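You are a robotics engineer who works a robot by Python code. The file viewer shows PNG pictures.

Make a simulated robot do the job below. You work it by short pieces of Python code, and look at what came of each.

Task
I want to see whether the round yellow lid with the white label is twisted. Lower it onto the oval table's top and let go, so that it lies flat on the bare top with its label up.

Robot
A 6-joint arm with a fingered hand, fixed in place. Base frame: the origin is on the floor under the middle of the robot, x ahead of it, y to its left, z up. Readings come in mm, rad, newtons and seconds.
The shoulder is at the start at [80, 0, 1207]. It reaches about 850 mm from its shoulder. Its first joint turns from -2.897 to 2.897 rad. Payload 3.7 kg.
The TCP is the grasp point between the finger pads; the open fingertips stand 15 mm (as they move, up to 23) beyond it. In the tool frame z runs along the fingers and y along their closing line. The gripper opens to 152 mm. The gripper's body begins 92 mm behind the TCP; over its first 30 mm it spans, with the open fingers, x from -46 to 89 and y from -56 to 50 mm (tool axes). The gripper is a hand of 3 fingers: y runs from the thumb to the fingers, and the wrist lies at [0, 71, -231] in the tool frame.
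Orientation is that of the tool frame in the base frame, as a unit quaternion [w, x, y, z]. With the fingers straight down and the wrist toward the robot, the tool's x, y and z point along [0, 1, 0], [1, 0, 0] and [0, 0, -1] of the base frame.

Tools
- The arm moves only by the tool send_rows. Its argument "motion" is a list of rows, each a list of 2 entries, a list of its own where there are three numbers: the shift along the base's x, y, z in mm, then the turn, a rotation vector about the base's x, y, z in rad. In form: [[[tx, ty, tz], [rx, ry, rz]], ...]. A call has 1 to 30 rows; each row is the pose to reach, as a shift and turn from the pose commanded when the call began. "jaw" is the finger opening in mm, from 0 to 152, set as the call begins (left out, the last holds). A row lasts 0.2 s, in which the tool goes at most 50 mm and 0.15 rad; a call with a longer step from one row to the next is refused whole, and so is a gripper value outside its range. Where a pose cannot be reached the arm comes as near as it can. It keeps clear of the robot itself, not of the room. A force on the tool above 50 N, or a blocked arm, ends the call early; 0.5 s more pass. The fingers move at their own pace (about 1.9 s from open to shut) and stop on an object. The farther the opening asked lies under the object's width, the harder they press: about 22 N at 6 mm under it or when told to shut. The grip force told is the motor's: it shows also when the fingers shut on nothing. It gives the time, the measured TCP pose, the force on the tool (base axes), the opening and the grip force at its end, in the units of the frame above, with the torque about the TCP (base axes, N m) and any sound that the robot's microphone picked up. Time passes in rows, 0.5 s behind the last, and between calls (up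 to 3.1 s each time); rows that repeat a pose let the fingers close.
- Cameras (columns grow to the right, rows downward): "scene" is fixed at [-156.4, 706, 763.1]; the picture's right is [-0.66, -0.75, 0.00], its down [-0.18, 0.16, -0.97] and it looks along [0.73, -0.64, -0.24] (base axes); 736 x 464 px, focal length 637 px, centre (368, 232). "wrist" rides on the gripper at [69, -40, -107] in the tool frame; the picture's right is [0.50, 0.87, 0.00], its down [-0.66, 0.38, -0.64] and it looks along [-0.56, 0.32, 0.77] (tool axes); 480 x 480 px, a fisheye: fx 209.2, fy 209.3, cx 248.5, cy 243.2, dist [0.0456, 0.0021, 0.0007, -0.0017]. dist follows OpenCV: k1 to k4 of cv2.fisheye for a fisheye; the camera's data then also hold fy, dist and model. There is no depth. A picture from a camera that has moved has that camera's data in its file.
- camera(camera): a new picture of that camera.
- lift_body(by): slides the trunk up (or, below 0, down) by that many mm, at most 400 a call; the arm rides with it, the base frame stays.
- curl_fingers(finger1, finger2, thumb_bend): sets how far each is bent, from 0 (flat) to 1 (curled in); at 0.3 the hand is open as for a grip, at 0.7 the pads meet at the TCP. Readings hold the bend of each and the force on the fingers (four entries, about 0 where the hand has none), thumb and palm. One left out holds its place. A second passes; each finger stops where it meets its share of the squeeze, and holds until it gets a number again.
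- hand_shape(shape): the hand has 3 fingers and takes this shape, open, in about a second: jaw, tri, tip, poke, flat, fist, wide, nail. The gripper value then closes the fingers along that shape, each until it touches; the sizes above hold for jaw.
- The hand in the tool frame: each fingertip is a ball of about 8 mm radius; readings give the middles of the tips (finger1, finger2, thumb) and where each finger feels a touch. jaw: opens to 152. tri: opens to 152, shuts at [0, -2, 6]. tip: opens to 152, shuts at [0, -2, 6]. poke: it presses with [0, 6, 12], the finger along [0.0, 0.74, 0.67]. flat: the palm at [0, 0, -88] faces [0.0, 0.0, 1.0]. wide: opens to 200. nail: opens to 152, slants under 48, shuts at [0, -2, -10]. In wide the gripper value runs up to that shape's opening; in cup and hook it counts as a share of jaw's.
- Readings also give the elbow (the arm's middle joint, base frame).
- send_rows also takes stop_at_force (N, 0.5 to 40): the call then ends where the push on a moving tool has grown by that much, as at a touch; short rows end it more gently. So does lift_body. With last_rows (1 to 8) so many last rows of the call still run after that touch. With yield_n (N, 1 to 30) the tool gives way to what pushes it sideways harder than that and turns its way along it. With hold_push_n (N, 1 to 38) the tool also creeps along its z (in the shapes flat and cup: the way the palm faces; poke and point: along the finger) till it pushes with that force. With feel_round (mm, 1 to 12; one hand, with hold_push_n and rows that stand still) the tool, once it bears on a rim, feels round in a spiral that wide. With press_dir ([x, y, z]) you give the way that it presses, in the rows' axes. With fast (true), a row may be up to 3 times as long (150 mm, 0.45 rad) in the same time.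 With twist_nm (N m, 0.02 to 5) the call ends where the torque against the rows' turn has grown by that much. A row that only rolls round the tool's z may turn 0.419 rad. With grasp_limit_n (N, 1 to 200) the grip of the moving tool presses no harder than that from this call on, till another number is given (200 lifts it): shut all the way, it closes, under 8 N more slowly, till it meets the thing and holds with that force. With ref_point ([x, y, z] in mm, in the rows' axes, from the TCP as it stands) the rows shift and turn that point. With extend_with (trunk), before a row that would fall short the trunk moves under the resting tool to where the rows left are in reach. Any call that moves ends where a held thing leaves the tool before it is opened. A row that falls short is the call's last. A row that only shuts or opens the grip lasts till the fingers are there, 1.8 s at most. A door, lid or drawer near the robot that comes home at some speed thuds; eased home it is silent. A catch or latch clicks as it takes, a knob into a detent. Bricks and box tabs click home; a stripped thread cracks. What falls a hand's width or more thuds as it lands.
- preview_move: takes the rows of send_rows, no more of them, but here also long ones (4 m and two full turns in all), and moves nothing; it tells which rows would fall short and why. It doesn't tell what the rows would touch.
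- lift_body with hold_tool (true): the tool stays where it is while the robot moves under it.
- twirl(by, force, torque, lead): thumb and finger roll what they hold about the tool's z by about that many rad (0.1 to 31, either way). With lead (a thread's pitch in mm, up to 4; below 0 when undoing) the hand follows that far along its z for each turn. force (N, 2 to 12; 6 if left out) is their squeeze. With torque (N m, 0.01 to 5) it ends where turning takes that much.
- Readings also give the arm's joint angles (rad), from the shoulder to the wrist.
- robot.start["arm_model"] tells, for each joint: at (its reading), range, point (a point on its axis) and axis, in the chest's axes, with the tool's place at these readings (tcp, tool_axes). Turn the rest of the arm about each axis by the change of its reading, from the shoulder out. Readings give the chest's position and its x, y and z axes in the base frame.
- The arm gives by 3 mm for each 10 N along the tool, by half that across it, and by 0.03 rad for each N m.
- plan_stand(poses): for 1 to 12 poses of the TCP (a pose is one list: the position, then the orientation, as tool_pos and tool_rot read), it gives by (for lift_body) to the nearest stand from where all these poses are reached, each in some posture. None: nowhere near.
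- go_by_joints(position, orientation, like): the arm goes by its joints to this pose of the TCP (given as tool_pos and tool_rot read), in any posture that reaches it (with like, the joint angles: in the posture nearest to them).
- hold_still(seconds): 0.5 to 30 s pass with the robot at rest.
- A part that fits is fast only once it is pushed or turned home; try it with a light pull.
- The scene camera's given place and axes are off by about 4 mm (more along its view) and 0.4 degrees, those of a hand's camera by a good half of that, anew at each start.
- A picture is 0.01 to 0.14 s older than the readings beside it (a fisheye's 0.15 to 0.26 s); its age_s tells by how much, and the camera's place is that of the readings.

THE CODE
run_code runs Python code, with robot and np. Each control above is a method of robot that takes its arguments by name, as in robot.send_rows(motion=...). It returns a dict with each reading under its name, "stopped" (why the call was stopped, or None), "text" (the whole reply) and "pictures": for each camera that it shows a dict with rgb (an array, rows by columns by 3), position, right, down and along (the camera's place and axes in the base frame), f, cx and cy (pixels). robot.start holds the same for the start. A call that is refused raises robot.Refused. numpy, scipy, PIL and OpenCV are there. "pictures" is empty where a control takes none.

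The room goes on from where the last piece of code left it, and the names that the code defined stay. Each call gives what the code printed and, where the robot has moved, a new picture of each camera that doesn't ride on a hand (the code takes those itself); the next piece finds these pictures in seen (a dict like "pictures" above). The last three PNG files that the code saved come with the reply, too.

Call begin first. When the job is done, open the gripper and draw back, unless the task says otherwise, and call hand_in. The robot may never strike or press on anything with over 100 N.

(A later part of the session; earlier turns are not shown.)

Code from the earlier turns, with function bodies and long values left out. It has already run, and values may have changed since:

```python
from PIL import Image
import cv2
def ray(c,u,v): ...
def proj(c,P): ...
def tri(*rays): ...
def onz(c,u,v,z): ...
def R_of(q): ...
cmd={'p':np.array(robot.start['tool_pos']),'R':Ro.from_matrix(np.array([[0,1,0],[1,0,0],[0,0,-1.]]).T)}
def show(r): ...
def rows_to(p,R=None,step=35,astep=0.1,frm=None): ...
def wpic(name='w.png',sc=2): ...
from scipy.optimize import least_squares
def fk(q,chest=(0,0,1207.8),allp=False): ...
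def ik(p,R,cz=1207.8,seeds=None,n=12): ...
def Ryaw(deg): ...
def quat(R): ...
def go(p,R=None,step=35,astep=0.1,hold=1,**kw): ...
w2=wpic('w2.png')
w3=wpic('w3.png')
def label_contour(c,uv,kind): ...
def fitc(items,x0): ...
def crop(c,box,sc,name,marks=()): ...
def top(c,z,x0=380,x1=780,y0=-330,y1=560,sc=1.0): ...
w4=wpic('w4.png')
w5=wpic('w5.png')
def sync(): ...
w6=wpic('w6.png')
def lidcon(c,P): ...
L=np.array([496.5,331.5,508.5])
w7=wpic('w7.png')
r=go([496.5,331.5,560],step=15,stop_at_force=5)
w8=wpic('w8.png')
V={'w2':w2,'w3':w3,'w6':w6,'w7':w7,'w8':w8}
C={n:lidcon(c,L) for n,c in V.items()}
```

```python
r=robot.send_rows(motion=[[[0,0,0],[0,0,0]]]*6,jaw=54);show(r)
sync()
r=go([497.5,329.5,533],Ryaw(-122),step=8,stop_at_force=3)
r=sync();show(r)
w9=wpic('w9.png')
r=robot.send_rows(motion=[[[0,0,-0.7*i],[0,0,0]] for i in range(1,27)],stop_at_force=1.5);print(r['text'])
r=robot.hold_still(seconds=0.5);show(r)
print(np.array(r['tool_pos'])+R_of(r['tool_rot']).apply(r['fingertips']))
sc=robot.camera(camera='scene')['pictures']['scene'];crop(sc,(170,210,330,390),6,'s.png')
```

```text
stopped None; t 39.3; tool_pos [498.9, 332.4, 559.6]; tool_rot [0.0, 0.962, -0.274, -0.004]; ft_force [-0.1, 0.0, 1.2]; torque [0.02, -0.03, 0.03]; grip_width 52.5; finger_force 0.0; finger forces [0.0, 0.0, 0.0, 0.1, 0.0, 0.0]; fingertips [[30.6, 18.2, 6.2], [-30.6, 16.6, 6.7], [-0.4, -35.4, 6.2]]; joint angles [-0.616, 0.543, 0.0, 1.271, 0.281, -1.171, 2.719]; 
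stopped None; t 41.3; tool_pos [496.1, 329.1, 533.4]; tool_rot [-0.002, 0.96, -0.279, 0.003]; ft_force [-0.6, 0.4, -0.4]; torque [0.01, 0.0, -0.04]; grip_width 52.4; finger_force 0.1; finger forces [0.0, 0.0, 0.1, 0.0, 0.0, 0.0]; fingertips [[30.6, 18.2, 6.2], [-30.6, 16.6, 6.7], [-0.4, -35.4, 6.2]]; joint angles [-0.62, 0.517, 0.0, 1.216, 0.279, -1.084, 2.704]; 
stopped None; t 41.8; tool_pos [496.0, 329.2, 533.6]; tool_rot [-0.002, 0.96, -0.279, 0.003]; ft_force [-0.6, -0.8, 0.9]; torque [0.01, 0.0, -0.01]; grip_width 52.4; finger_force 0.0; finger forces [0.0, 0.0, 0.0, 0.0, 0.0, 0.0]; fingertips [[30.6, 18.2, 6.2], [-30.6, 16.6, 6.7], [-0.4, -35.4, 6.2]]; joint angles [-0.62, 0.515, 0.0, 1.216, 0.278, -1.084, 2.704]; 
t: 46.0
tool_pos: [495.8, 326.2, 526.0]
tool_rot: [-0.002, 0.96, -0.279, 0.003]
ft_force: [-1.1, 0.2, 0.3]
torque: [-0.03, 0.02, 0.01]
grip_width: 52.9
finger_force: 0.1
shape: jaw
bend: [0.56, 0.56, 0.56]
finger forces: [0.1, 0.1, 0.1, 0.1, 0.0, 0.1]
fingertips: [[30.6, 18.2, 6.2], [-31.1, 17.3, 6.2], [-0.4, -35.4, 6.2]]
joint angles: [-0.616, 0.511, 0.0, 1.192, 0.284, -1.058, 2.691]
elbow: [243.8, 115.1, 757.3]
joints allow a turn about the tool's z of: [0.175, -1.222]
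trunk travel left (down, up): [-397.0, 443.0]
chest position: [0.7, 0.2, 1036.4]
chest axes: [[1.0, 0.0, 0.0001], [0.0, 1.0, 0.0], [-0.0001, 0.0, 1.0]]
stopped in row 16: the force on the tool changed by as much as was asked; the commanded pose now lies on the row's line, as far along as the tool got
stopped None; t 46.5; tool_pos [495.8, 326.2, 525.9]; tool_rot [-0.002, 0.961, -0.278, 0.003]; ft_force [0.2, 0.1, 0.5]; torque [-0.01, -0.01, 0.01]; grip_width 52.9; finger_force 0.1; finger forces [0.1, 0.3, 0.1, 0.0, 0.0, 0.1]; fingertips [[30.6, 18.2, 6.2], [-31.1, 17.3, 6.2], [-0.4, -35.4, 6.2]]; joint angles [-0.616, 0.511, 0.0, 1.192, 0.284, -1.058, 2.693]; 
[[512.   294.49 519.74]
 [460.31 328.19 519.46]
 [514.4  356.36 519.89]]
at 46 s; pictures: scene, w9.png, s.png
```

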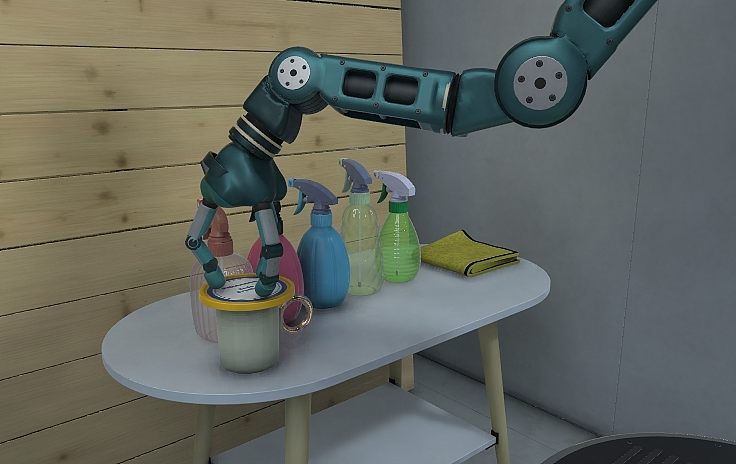

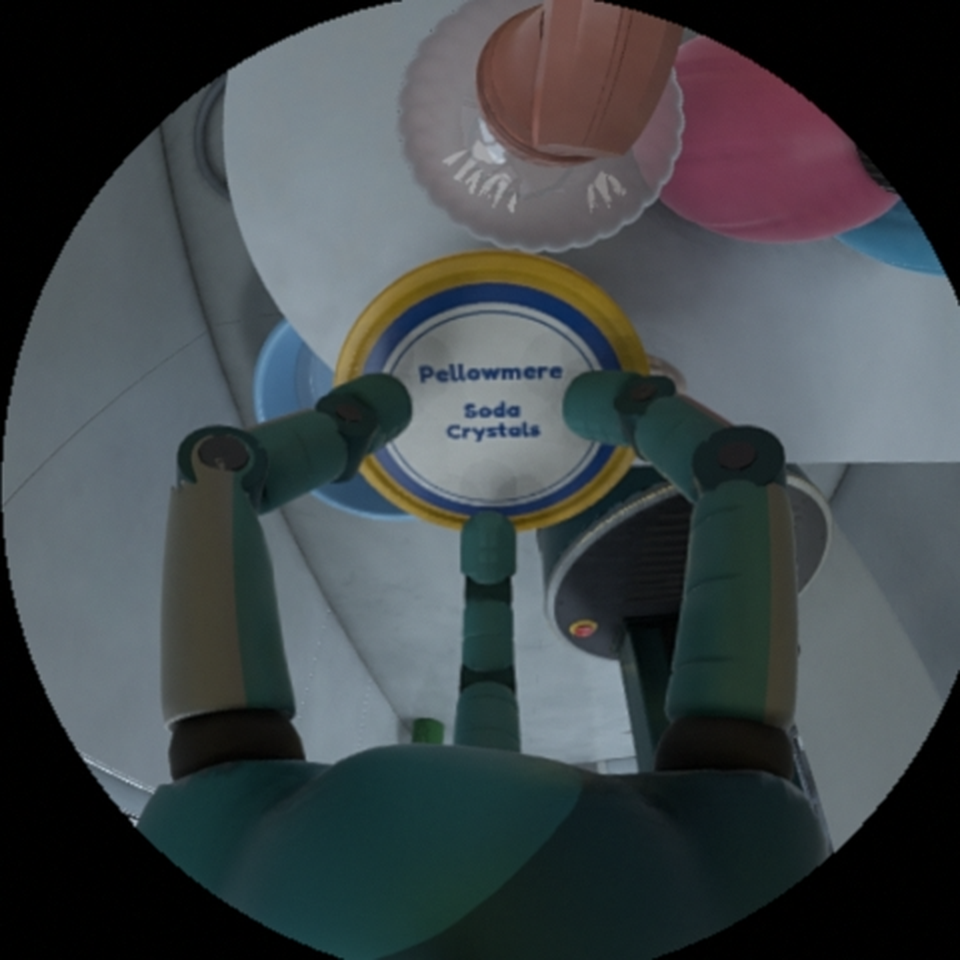

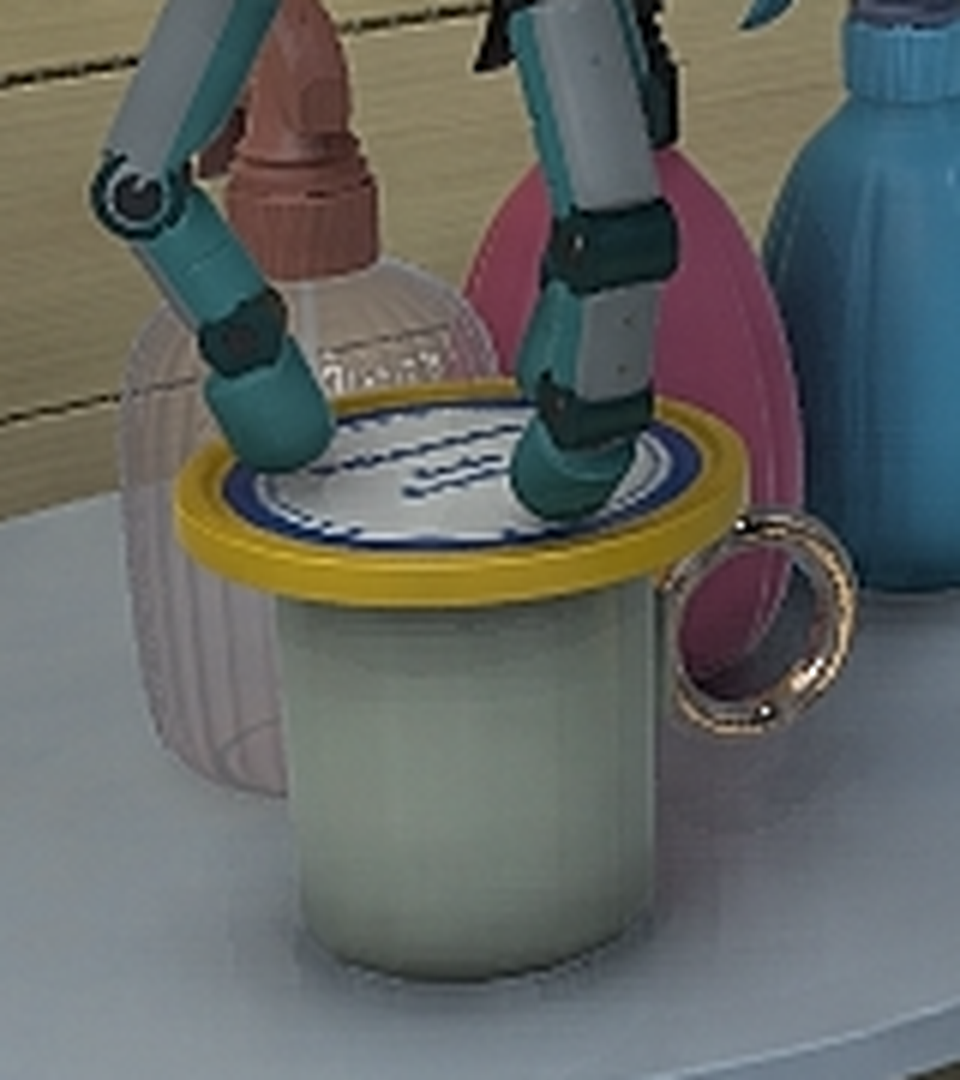

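```python
for i in range(3):
    r=robot.send_rows(motion=[[[0,0,-0.5],[0,0,0]],[[0,0,-1],[0,0,0]],[[0,0,-1],[0,0,0]],[[0,0,-1],[0,0,0]],[[0,0,-1],[0,0,0]]]);show(r)
    print((np.array(r['tool_pos'])+R_of(r['tool_rot']).apply(r['fingertips']))[:,2])
    if r['ft_force'][2]>2: break
print(r['text'])
w10=wpic('w10.png')
sync()
r=go(cmd['p']+[0,0,20],step=7)
```

```text
stopped None; t 47.5; tool_pos [496.0, 328.7, 525.6]; tool_rot [-0.002, 0.961, -0.278, 0.003]; ft_force [-0.1, 0.3, 1.9]; torque [-0.03, 0.06, 0.0]; grip_width 53.5; finger_force 0.0; finger forces [0.8, 1.3, 0.1, 0.0, 0.0, 0.0]; fingertips [[30.6, 18.2, 6.2], [-29.9, 17.1, 6.3], [-0.4, -35.4, 6.2]]; joint angles [-0.62, 0.515, 0.0, 1.185, 0.283, -1.052, 2.695]; 
[519.44 519.07 519.59]
stopped None; t 48.6; tool_pos [496.1, 328.7, 525.4]; tool_rot [-0.002, 0.96, -0.279, 0.003]; ft_force [0.0, -0.3, 3.7]; torque [-0.06, 0.08, -0.02]; grip_width 53.3; finger_force 0.0; finger forces [1.9, 2.3, 0.1, 0.0, 0.1, 0.0]; fingertips [[30.6, 18.2, 6.2], [-31.1, 18.5, 6.2], [-0.4, -35.4, 6.2]]; joint angles [-0.62, 0.517, 0.0, 1.182, 0.283, -1.051, 2.693]; 
[519.24 518.95 519.39]
t: 48.6
tool_pos: [496.1, 328.7, 525.4]
tool_rot: [-0.002, 0.96, -0.279, 0.003]
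ft_force: [0.0, -0.3, 3.7]
mean force: [0.11, -0.75, 4.06]
torque: [-0.06, 0.08, -0.02]
grip_width: 53.3
finger_force: 0.0
shape: jaw
bend: [0.56, 0.56, 0.56]
finger forces: [1.9, 2.3, 0.1, 0.0, 0.1, 0.0]
fingertips: [[30.6, 18.2, 6.2], [-31.1, 18.5, 6.2], [-0.4, -35.4, 6.2]]
touch: [[28.8, 18.7, 15.4], [-30.5, 17.4, 16.2], -]
joint angles: [-0.62, 0.517, 0.0, 1.182, 0.283, -1.051, 2.693]
elbow: [243.1, 118.2, 755.2]
joints allow a turn about the tool's z of: [0.175, -1.222]
trunk travel left (down, up): [-397.0, 443.0]
chest position: [0.3, -0.0, 1036.4]
chest axes: [[1.0, 0.0, 0.0004], [0.0, 1.0, 0.0003], [-0.0004, -0.0003, 1.0]]
stopped None; t 50.5; tool_pos [495.9, 330.5, 543.1]; tool_rot [-0.002, 0.96, -0.279, 0.003]; ft_force [-0.5, 1.0, 0.2]; torque [0.01, 0.0, 0.04]; grip_width 52.8; finger_force 0.0; finger forces [0.0, 0.1, 0.1, 0.0, 0.0, 0.0]; fingertips [[30.4, 16.5, 6.4], [-31.1, 18.5, 6.2], [-0.4, -35.4, 6.2]]; joint angles [-0.62, 0.517, 0.0, 1.25, 0.272, -1.115, 2.716];
at 51 s; pictures: scene, w10.png
```

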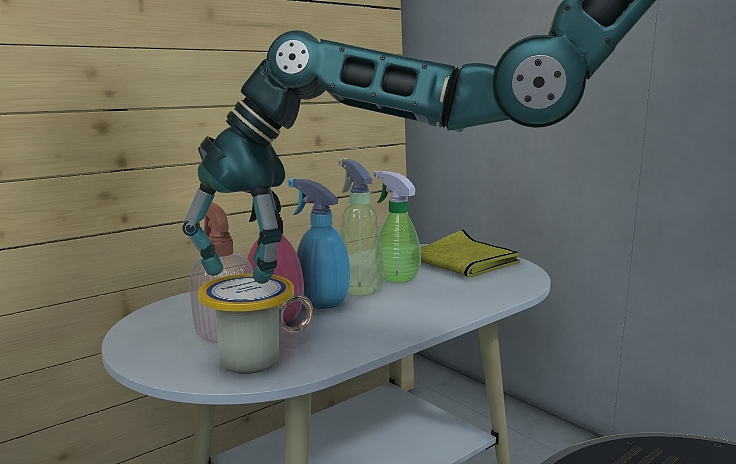

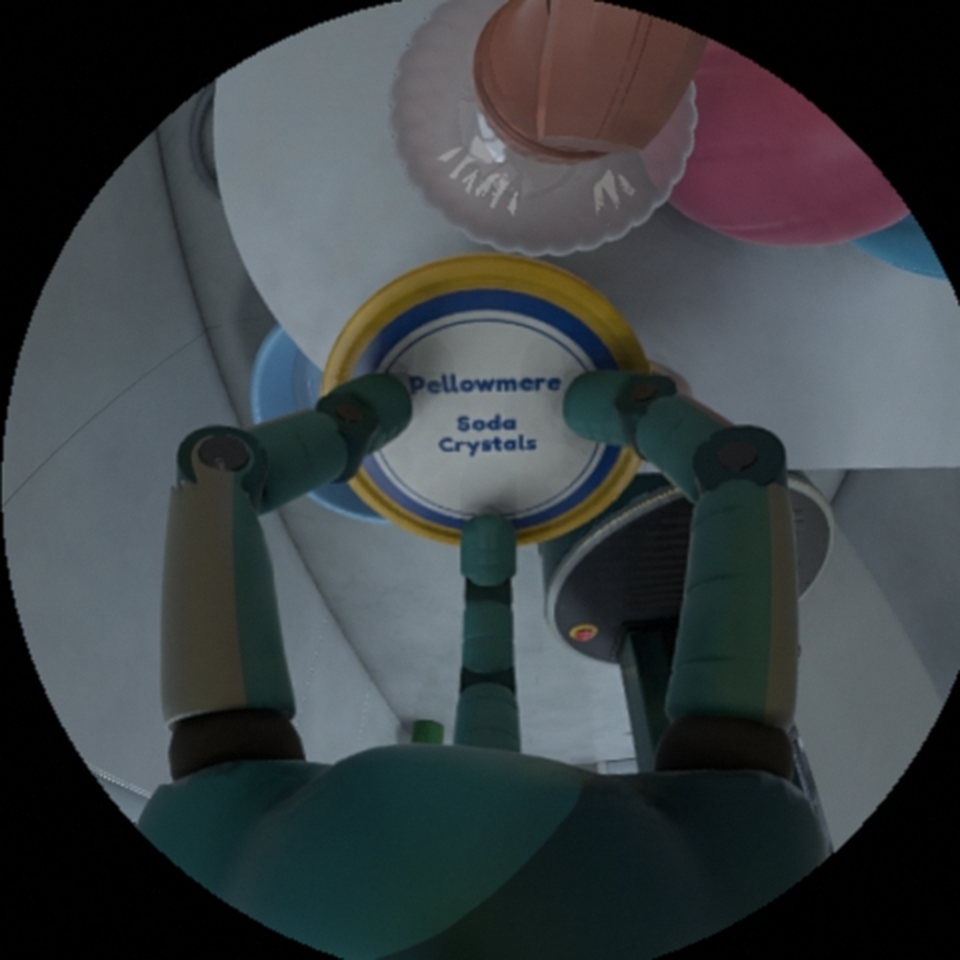

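```python
r=robot.send_rows(motion=[[[0,0,0],[0,0,0]]]*7,jaw=134);show(r)
r=sync();w11=wpic('w11.png')
c=lidcon(w11,[497,331,510])
def fitz(c,P,z):
    Q=np.array([onz(c,*p,z) for p in P[::6]])
    o=least_squares(lambda x:np.hypot(Q[:,0]-x[0],Q[:,1]-x[1])-x[2],[497,331,50],loss='soft_l1');return o.x,o.fun.std()
print(fitz(w11,c[1],510),fitz(w11,c[0],509))
tips=np.array(r['tool_pos'])+R_of(r['tool_rot']).apply(r['fingertips'])
a=np.linspace(0,2*np.pi,24)
circ=[]
for t in tips:
    d=t-w11['position'];d/=np.linalg.norm(d);e1=np.cross(d,[0,0,1]);e1/=np.linalg.norm(e1);e2=np.cross(d,e1)
    circ+= [t+8*(np.cos(x)*e1+np.sin(x)*e2) for x in a]
crop(w11,(90,100,400,350),4,'w11.png',[(tips,'red'),(circ,'yellow')])
show(r)
```

```text
stopped None; t 53.3; tool_pos [495.7, 330.4, 542.9]; tool_rot [-0.002, 0.96, -0.279, 0.003]; ft_force [0.6, -0.4, -1.0]; torque [-0.01, 0.0, 0.0]; grip_width 131.5; finger_force 0.1; finger forces [0.0, 0.0, 0.1, 0.1, 0.0, 0.1]; fingertips [[65.9, 37.5, 6.1], [-65.1, 37.9, 7.4], [-0.5, -74.6, 5.9]]; joint angles [-0.62, 0.517, 0.0, 1.248, 0.272, -1.115, 2.716]; 
(array([499.22, 333.38,  49.88]), np.float64(0.11690952683785537)) (array([499.04, 333.24,  58.45]), np.float64(0.3251936600384839))
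stopped None; t 53.8; tool_pos [495.7, 330.4, 542.9]; tool_rot [-0.002, 0.96, -0.279, 0.003]; ft_force [0.1, 0.1, 0.4]; torque [-0.01, 0.01, 0.0]; grip_width 131.5; finger_force 0.0; finger forces [0.0, 0.0, 0.0, 0.0, 0.0, 0.0]; fingertips [[65.9, 37.5, 6.1], [-65.1, 37.9, 7.4], [-0.5, -74.6, 5.9]]; joint angles [-0.62, 0.517, 0.0, 1.248, 0.272, -1.115, 2.716];
at 54 s; pictures: scene, w11.png
```

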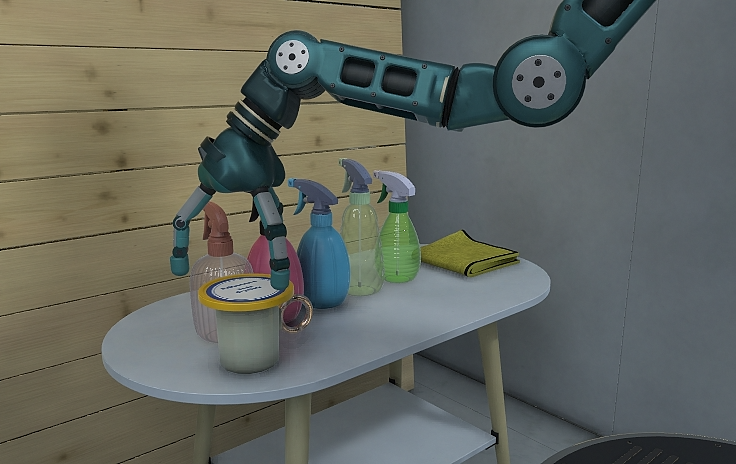

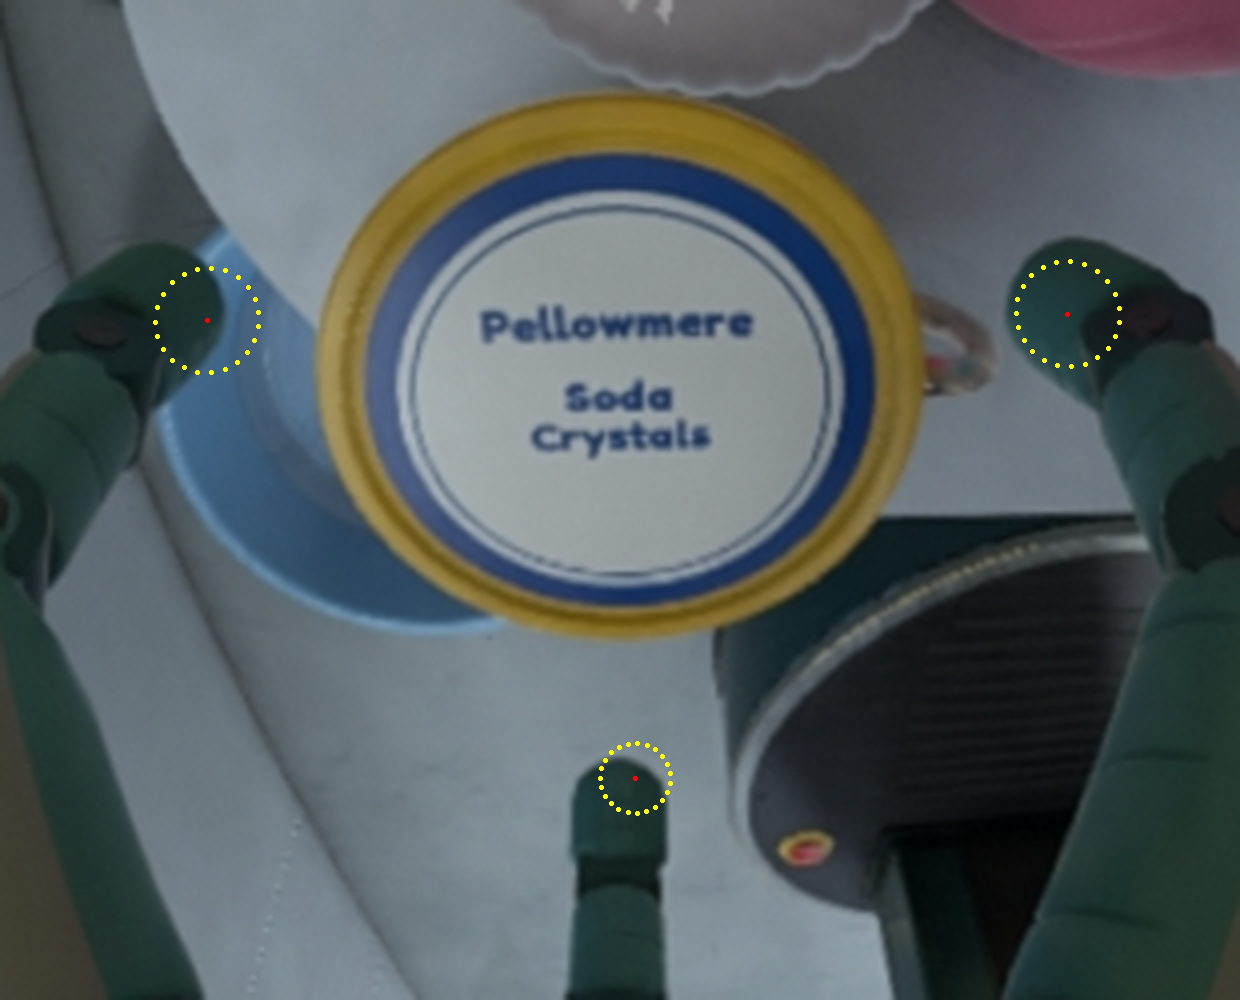

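```python
def fine(p,R,tol=0.8,n=4,**kw):
    for i in range(n):
        r=robot.hold_still(seconds=0.5)
        e=np.array(p)-np.array(r['tool_pos']);rv=(R*R_of(r['tool_rot']).inv()).as_rotvec()
        if np.abs(e).max()<tol and np.linalg.norm(rv)<0.008: break
        g=0.7
        row=[list(map(float,e*g)),list(map(float,rv*g))]
        r=robot.send_rows(motion=[[[x/2 for x in row[0]],[x/2 for x in row[1]]],row,row],**kw)
        if r['stopped']: print(r['text']);break
    r=sync();show(r);return r
r=go([498.5,330,530],Ryaw(-122),step=5,stop_at_force=3)
r=fine([498.5,330,530],Ryaw(-122))
r=go([498.5,330,514.5],Ryaw(-122),step=3,stop_at_force=2.5)
r=fine([498.5,330,514],Ryaw(-122))
w12=wpic('w12.png')
sc=robot.camera(camera='scene')['pictures']['scene'];crop(sc,(160,210,330,390),6,'s.png')
```

```text
stopped None; t 55.3; tool_pos [497.8, 327.6, 530.4]; tool_rot [-0.002, 0.962, -0.273, 0.001]; ft_force [0.9, 0.5, 0.2]; torque [0.0, -0.02, 0.0]; grip_width 131.5; finger_force 0.0; finger forces [0.0, 0.1, 0.1, 0.0, 0.0, 0.0]; fingertips [[65.9, 37.5, 6.1], [-65.1, 37.9, 7.4], [-0.5, -74.6, 5.9]]; joint angles [-0.613, 0.522, 0.0, 1.192, 0.291, -1.07, 2.683]; 
stopped None; t 58.7; tool_pos [498.6, 329.6, 530.5]; tool_rot [-0.001, 0.962, -0.275, 0.001]; ft_force [-0.5, 0.4, 0.2]; torque [-0.01, 0.0, 0.03]; grip_width 131.5; finger_force 0.1; finger forces [0.0, 0.1, 0.0, 0.0, 0.1, 0.0]; fingertips [[65.9, 37.5, 6.1], [-65.1, 37.9, 7.4], [-0.5, -74.6, 5.9]]; joint angles [-0.616, 0.527, 0.0, 1.18, 0.29, -1.063, 2.683]; 
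stopped None; t 60.3; tool_pos [497.5, 331.6, 514.2]; tool_rot [0.002, 0.962, -0.273, -0.001]; ft_force [-0.1, 0.2, -0.3]; torque [0.0, 0.03, -0.02]; grip_width 131.5; finger_force 0.0; finger forces [0.0, 0.0, 0.1, 0.1, 0.1, 0.0]; fingertips [[65.9, 37.5, 6.1], [-65.1, 37.9, 7.4], [-0.5, -74.6, 5.9]]; joint angles [-0.621, 0.541, 0.0, 1.103, 0.295, -1.011, 2.67]; 
stopped None; t 66.0; tool_pos [498.7, 329.9, 514.4]; tool_rot [-0.001, 0.962, -0.274, 0.002]; ft_force [0.0, -0.3, 1.0]; torque [0.01, -0.01, 0.0]; grip_width 131.5; finger_force 0.2; finger forces [0.0, 0.1, 0.0, 0.0, 0.1, 0.0]; fingertips [[65.9, 37.5, 6.1], [-65.1, 37.9, 7.4], [-0.5, -74.6, 5.9]]; joint angles [-0.618, 0.529, 0.0, 1.121, 0.298, -1.007, 2.665];
at 67 s; pictures: scene, w12.png, s.png
```

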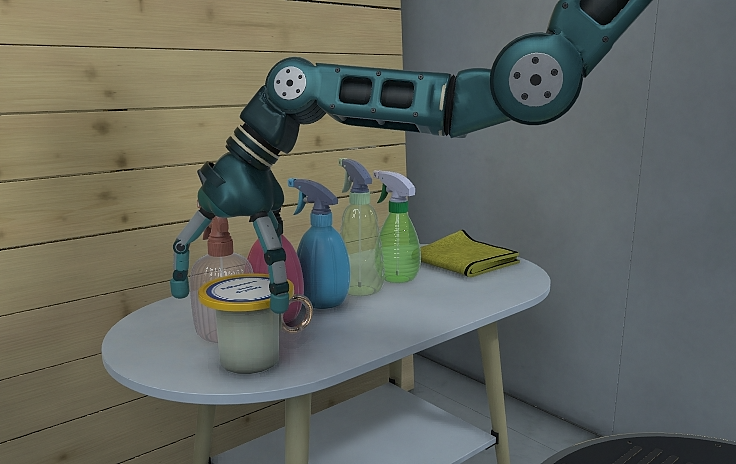

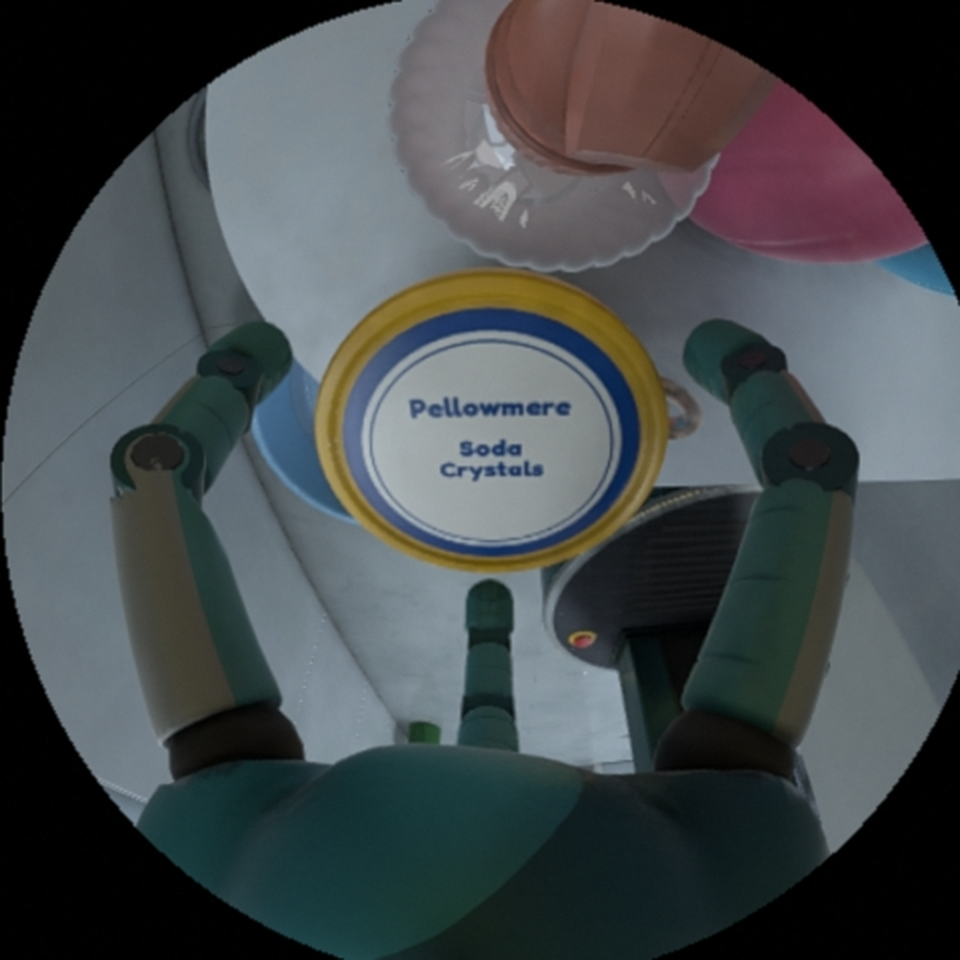

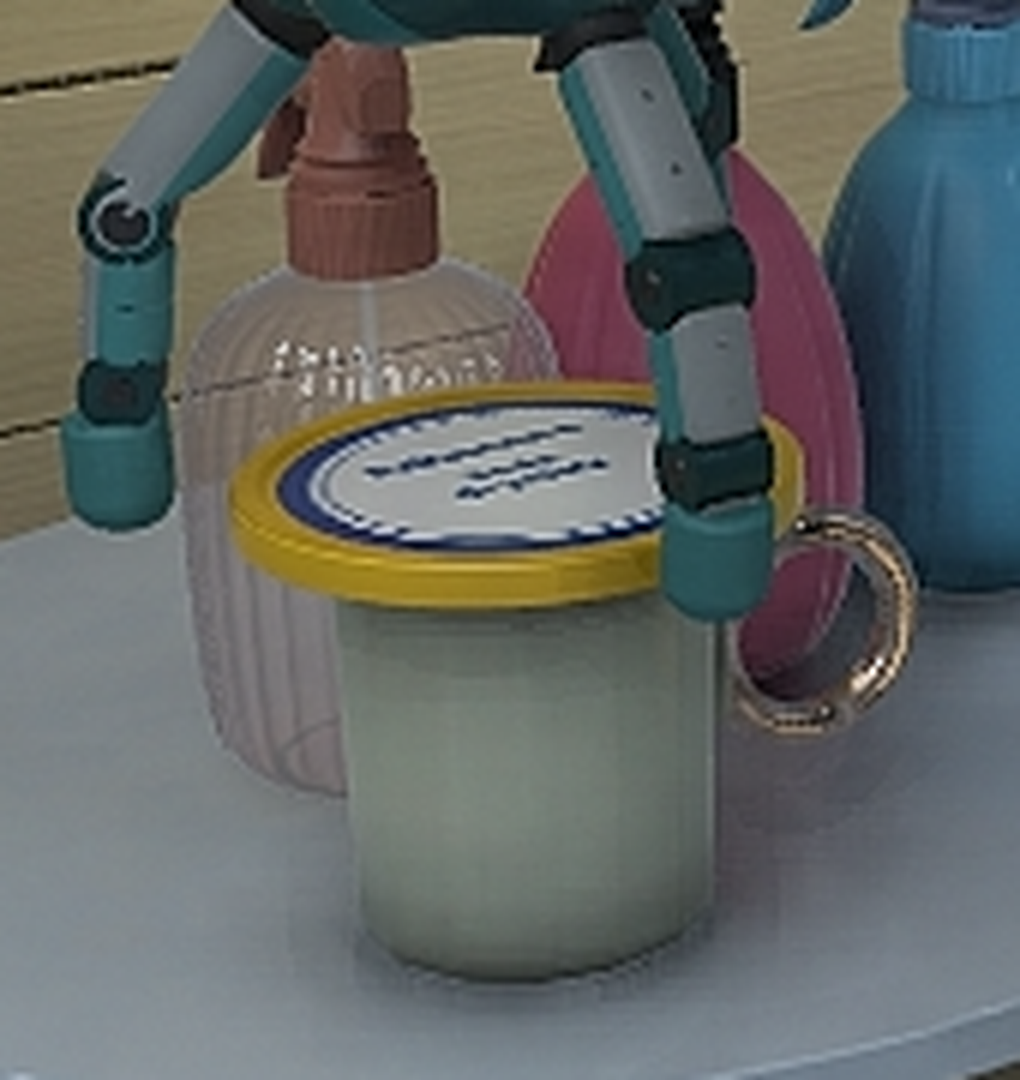

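```python
Z=[[0,0,0],[0,0,0]]
r=robot.send_rows(motion=[Z]*3,jaw=122,grasp_limit_n=7);show(r)
r=robot.send_rows(motion=[Z]*8,jaw=100,grasp_limit_n=7);print(r['text'])
w13=wpic('w13.png')
sc=robot.camera(camera='scene')['pictures']['scene'];crop(sc,(160,210,330,390),6,'s.png')
```

```text
stopped None; t 68.2; tool_pos [498.7, 329.9, 514.4]; tool_rot [-0.001, 0.962, -0.274, 0.002]; ft_force [0.1, -0.1, 0.1]; torque [0.0, 0.01, 0.01]; grip_width 123.1; finger_force 0.1; finger forces [0.0, 0.0, 0.1, 0.1, 0.0, 0.0]; fingertips [[58.8, 33.6, 7.4], [-60.0, 34.3, 7.2], [-0.2, -69.6, 5.5]]; joint angles [-0.618, 0.529, 0.0, 1.121, 0.298, -1.007, 2.665]; 
t: 70.4
tool_pos: [498.7, 329.9, 514.4]
tool_rot: [-0.001, 0.962, -0.274, 0.002]
ft_force: [0.0, 0.2, 0.6]
mean force: [0.09, -0.09, -0.03]
torque: [0.01, 0.01, 0.0]
grip_width: 112.8
finger_force: 6.9
shape: jaw
bend: [0.4, 0.4, 0.41]
finger forces: [5.6, 5.6, 0.0, 0.0, 5.2, 0.1]
fingertips: [[56.0, 31.5, 6.5], [-56.2, 31.4, 5.9], [0.1, -63.4, 6.2]]
touch: [[50.0, 30.0, 6.5], [-51.9, 29.4, 6.3], [-0.2, -55.9, 5.5]]
joint angles: [-0.618, 0.529, 0.0, 1.121, 0.298, -1.007, 2.665]
elbow: [246.6, 119.1, 757.7]
joints allow a turn about the tool's z of: [0.175, -1.047]
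trunk travel left (down, up): [-397.0, 443.0]
chest position: [0.7, 0.3, 1036.4]
chest axes: [[1.0, 0.0, 0.0], [0.0, 1.0, -0.0001], [0.0, 0.0001, 1.0]]
at 71 s; pictures: scene, w13.png, s.png
```

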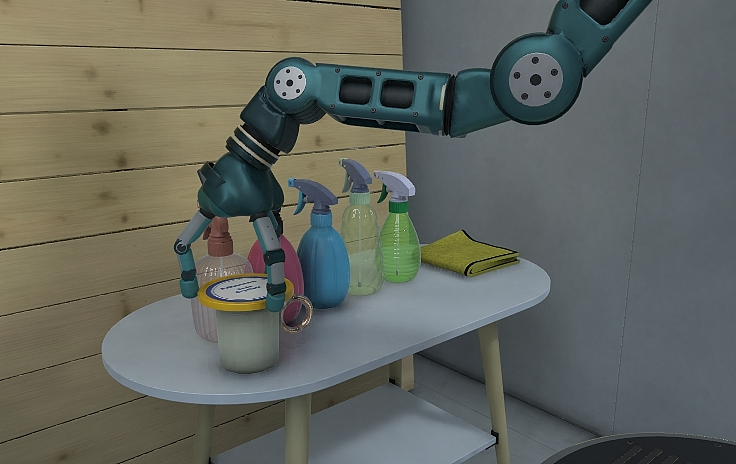

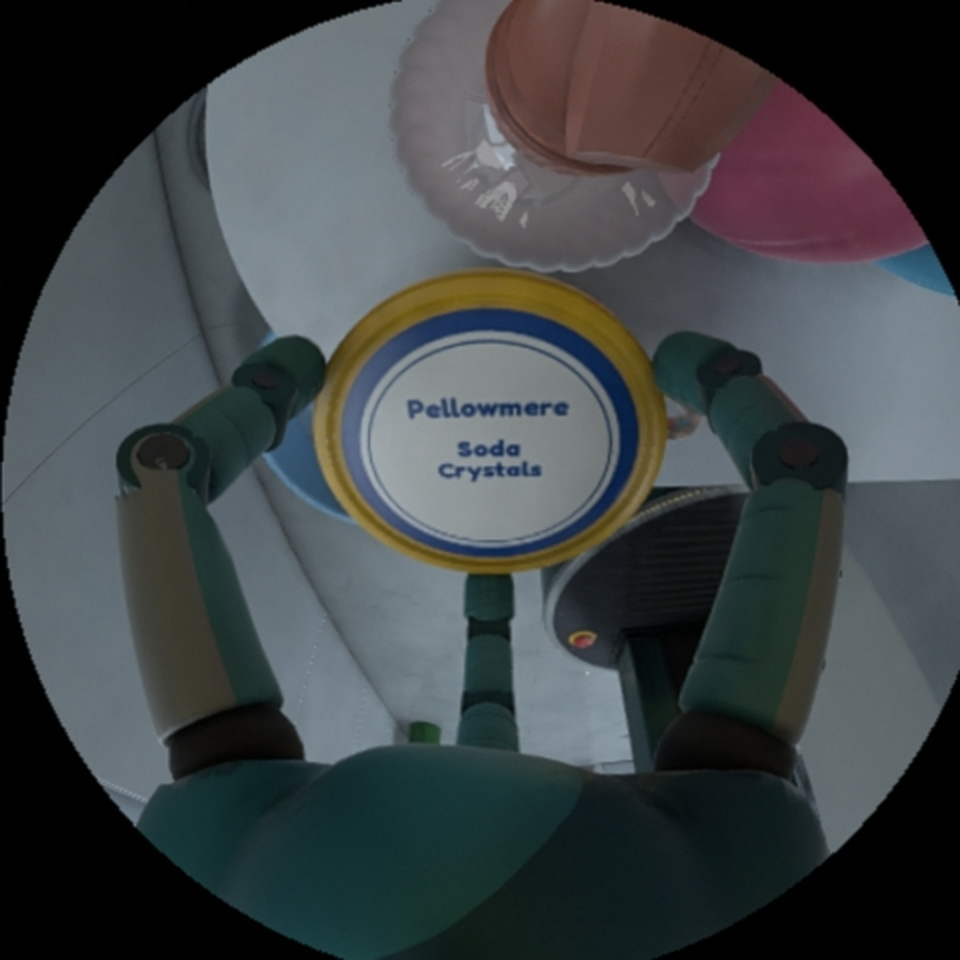

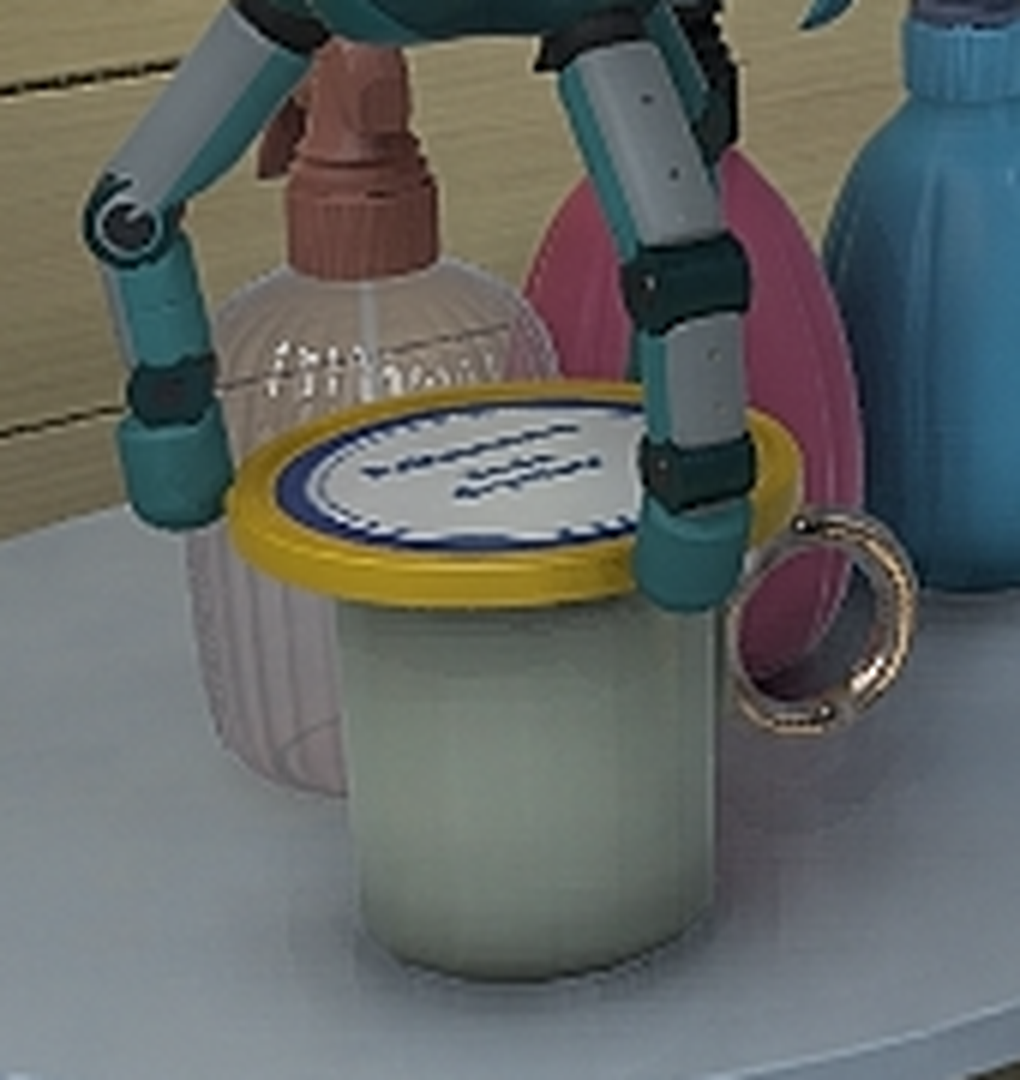

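```python
sync()
r=go(cmd['p']+[-3,0,18],step=3)
r=go(cmd['p']+[-10,0,22],step=5)
print(r['text'])
w14=wpic('w14.png')
sc=robot.camera(camera='scene')['pictures']['scene'];crop(sc,(160,210,330,390),6,'s.png')
```

```text
stopped None; t 73.1; tool_pos [495.7, 329.0, 532.0]; tool_rot [0.001, 0.962, -0.274, -0.004]; ft_force [-0.3, -0.2, -1.1]; torque [-0.03, 0.03, 0.01]; grip_width 112.8; finger_force 7.2; finger forces [5.6, 5.6, 0.0, 0.0, 5.3, 0.1]; fingertips [[56.0, 31.5, 6.5], [-56.2, 31.4, 5.9], [0.1, -63.4, 6.2]]; joint angles [-0.616, 0.524, 0.0, 1.197, 0.291, -1.084, 2.691]; 
stopped None; t 74.8; tool_pos [485.0, 330.2, 552.5]; tool_rot [0.001, 0.962, -0.274, -0.004]; ft_force [0.0, -0.3, 0.3]; torque [0.02, -0.01, 0.02]; grip_width 112.9; finger_force 6.7; finger forces [5.8, 5.6, 0.0, 0.1, 5.3, 0.0]; fingertips [[56.6, 31.5, 6.6], [-56.2, 31.4, 5.9], [0.1, -63.4, 6.2]]; joint angles [-0.63, 0.503, 0.0, 1.311, 0.271, -1.171, 2.737]; 
t: 74.8
tool_pos: [485.0, 330.2, 552.5]
tool_rot: [0.001, 0.962, -0.274, -0.004]
ft_force: [0.0, -0.3, 0.3]
torque: [0.02, -0.01, 0.02]
grip_width: 112.9
finger_force: 6.7
shape: jaw
bend: [0.4, 0.4, 0.41]
finger forces: [5.8, 5.6, 0.0, 0.1, 5.3, 0.0]
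fingertips: [[56.6, 31.5, 6.6], [-56.2, 31.4, 5.9], [0.1, -63.4, 6.2]]
touch: [[50.0, 30.3, 7.7], [-51.5, 30.0, 6.1], [-0.6, -57.0, 5.4]]
joint angles: [-0.63, 0.503, 0.0, 1.311, 0.271, -1.171, 2.737]
elbow: [238.5, 114.3, 753.2]
joints allow a turn about the tool's z of: [0.175, -1.571]
trunk travel left (down, up): [-397.0, 443.0]
chest position: [0.8, 0.3, 1036.4]
chest axes: [[1.0, 0.0, -0.0001], [0.0, 1.0, -0.0001], [0.0001, 0.0001, 1.0]]
at 75 s; pictures: scene, w14.png, s.png
```

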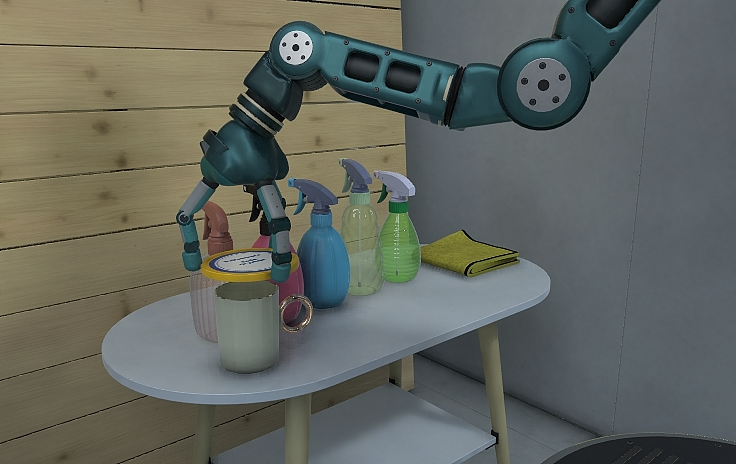

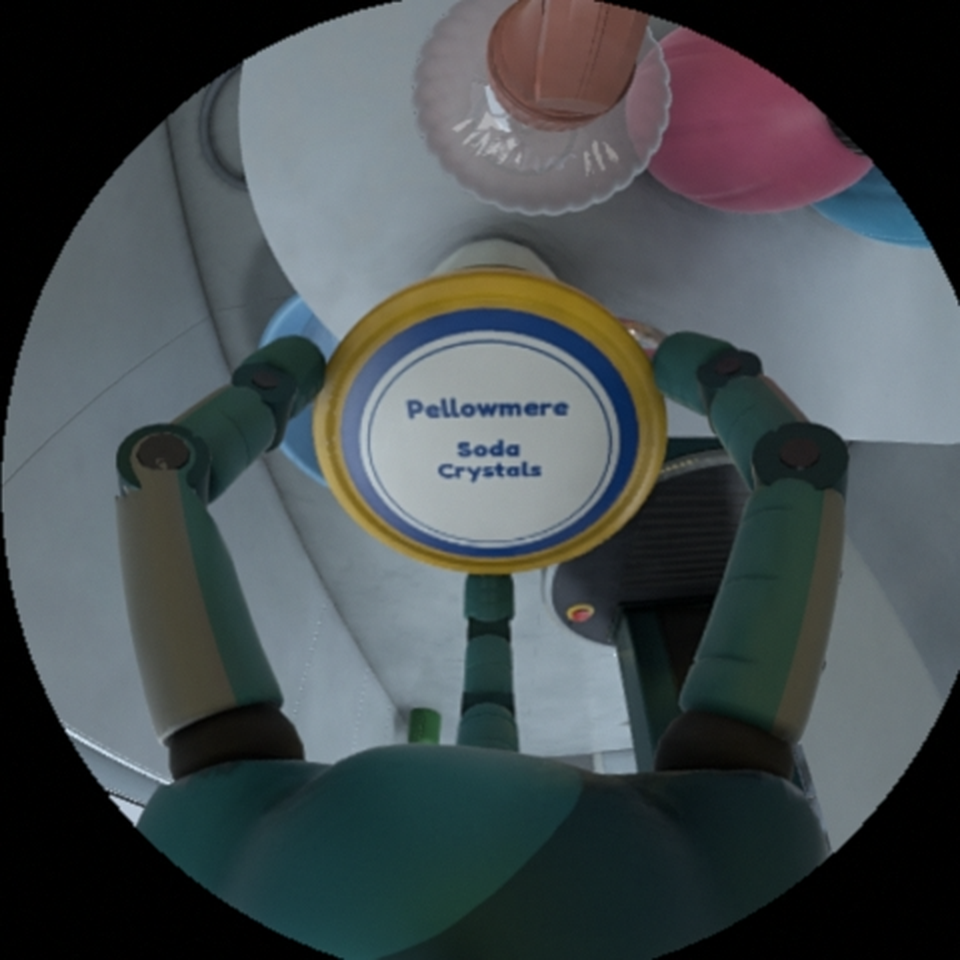

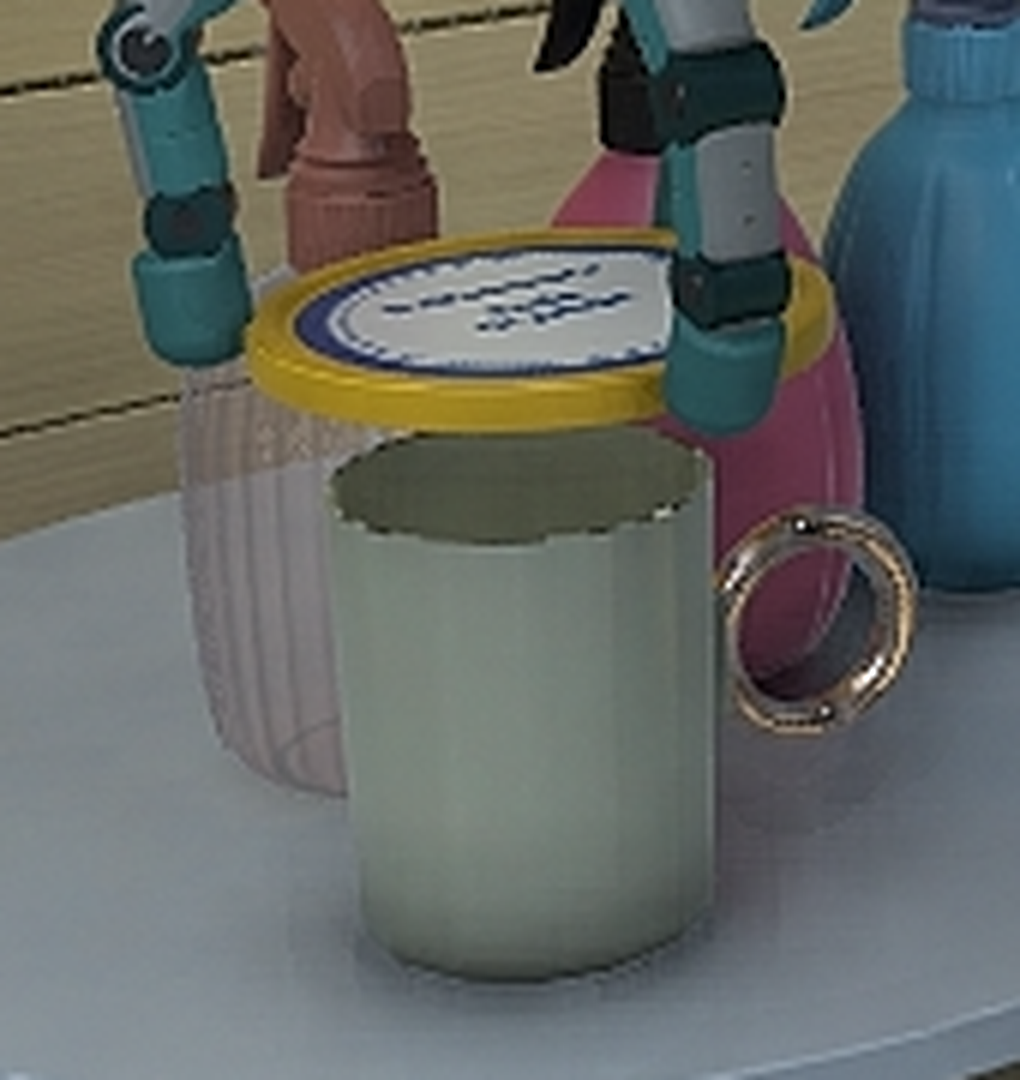

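```python
sync()
r=go([465,330,565],Ryaw(-122),step=10)
r=go([462,130,565],Ryaw(-126),step=20)
r=go([470,-65,565],Ryaw(-140),step=20)
r=robot.lift_body(by=-50,hold_tool=True);show(r)
sync()
r=go([476,-65,500],Ryaw(-140),step=10,stop_at_force=4)
w15=wpic('w15.png')
Image.fromarray(top(w15,410,sc=1.1)).save('t.png')
```

```text
stopped None; t 77.1; tool_pos [464.2, 330.5, 567.4]; tool_rot [-0.002, 0.96, -0.279, 0.002]; ft_force [-0.1, -0.1, -0.7]; torque [0.0, 0.0, -0.02]; grip_width 112.5; finger_force 6.7; finger forces [6.2, 6.0, 0.1, 0.1, 5.4, 0.0]; fingertips [[55.8, 32.2, 6.8], [-56.2, 31.4, 5.9], [0.1, -63.4, 6.2]]; joint angles [-0.665, 0.45, 0.0, 1.454, 0.229, -1.237, 2.798]; 
stopped None; t 80.0; tool_pos [462.7, 131.8, 568.3]; tool_rot [-0.001, 0.951, -0.311, 0.006]; ft_force [0.1, 0.7, -1.2]; torque [-0.03, 0.01, -0.01]; grip_width 112.2; finger_force 6.7; finger forces [5.5, 5.8, 0.0, 0.0, 5.2, 0.0]; fingertips [[55.8, 32.2, 6.8], [-56.2, 31.4, 5.9], [0.1, -63.4, 6.2]]; joint angles [-0.216, 0.19, 0.0, 1.864, 0.436, -1.494, 2.508]; 
stopped None; t 82.7; tool_pos [471.0, -63.7, 568.3]; tool_rot [0.002, 0.907, -0.422, 0.002]; ft_force [0.2, 0.8, -0.2]; torque [0.02, -0.01, 0.04]; grip_width 112.9; finger_force 6.4; finger forces [5.9, 5.8, 0.1, 0.1, 5.2, 0.0]; fingertips [[55.8, 32.2, 6.8], [-56.2, 31.4, 5.9], [0.1, -63.4, 6.2]]; joint angles [0.312, 0.206, 0.0, 1.838, 0.572, -1.614, 2.283]; 
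stopped None; t 84.2; tool_pos [470.8, -63.5, 568.6]; tool_rot [0.002, 0.907, -0.422, 0.002]; ft_force [-1.0, 0.2, -0.1]; torque [0.0, 0.05, 0.01]; grip_width 112.1; finger_force 6.9; finger forces [6.3, 6.1, 0.0, 0.0, 5.3, 0.0]; fingertips [[55.8, 32.2, 6.8], [-56.2, 31.4, 5.9], [0.1, -63.4, 6.2]]; joint angles [0.312, 0.265, 0.0, 1.957, 0.585, -1.763, 2.381]; 
stopped None; t 88.1; tool_pos [476.8, -65.4, 498.3]; tool_rot [-0.003, 0.907, -0.422, 0.003]; ft_force [0.3, -0.4, -0.3]; torque [0.01, -0.01, 0.02]; grip_width 111.9; finger_force 7.4; finger forces [6.4, 6.3, 0.0, 0.1, 4.8, 0.0]; fingertips [[56.3, 32.0, 6.4], [-56.2, 31.4, 5.9], [-0.7, -63.8, 6.3]]; joint angles [0.316, 0.204, 0.0, 1.763, 0.581, -1.546, 2.239];
at 89 s; pictures: scene, w15.png, t.png
```

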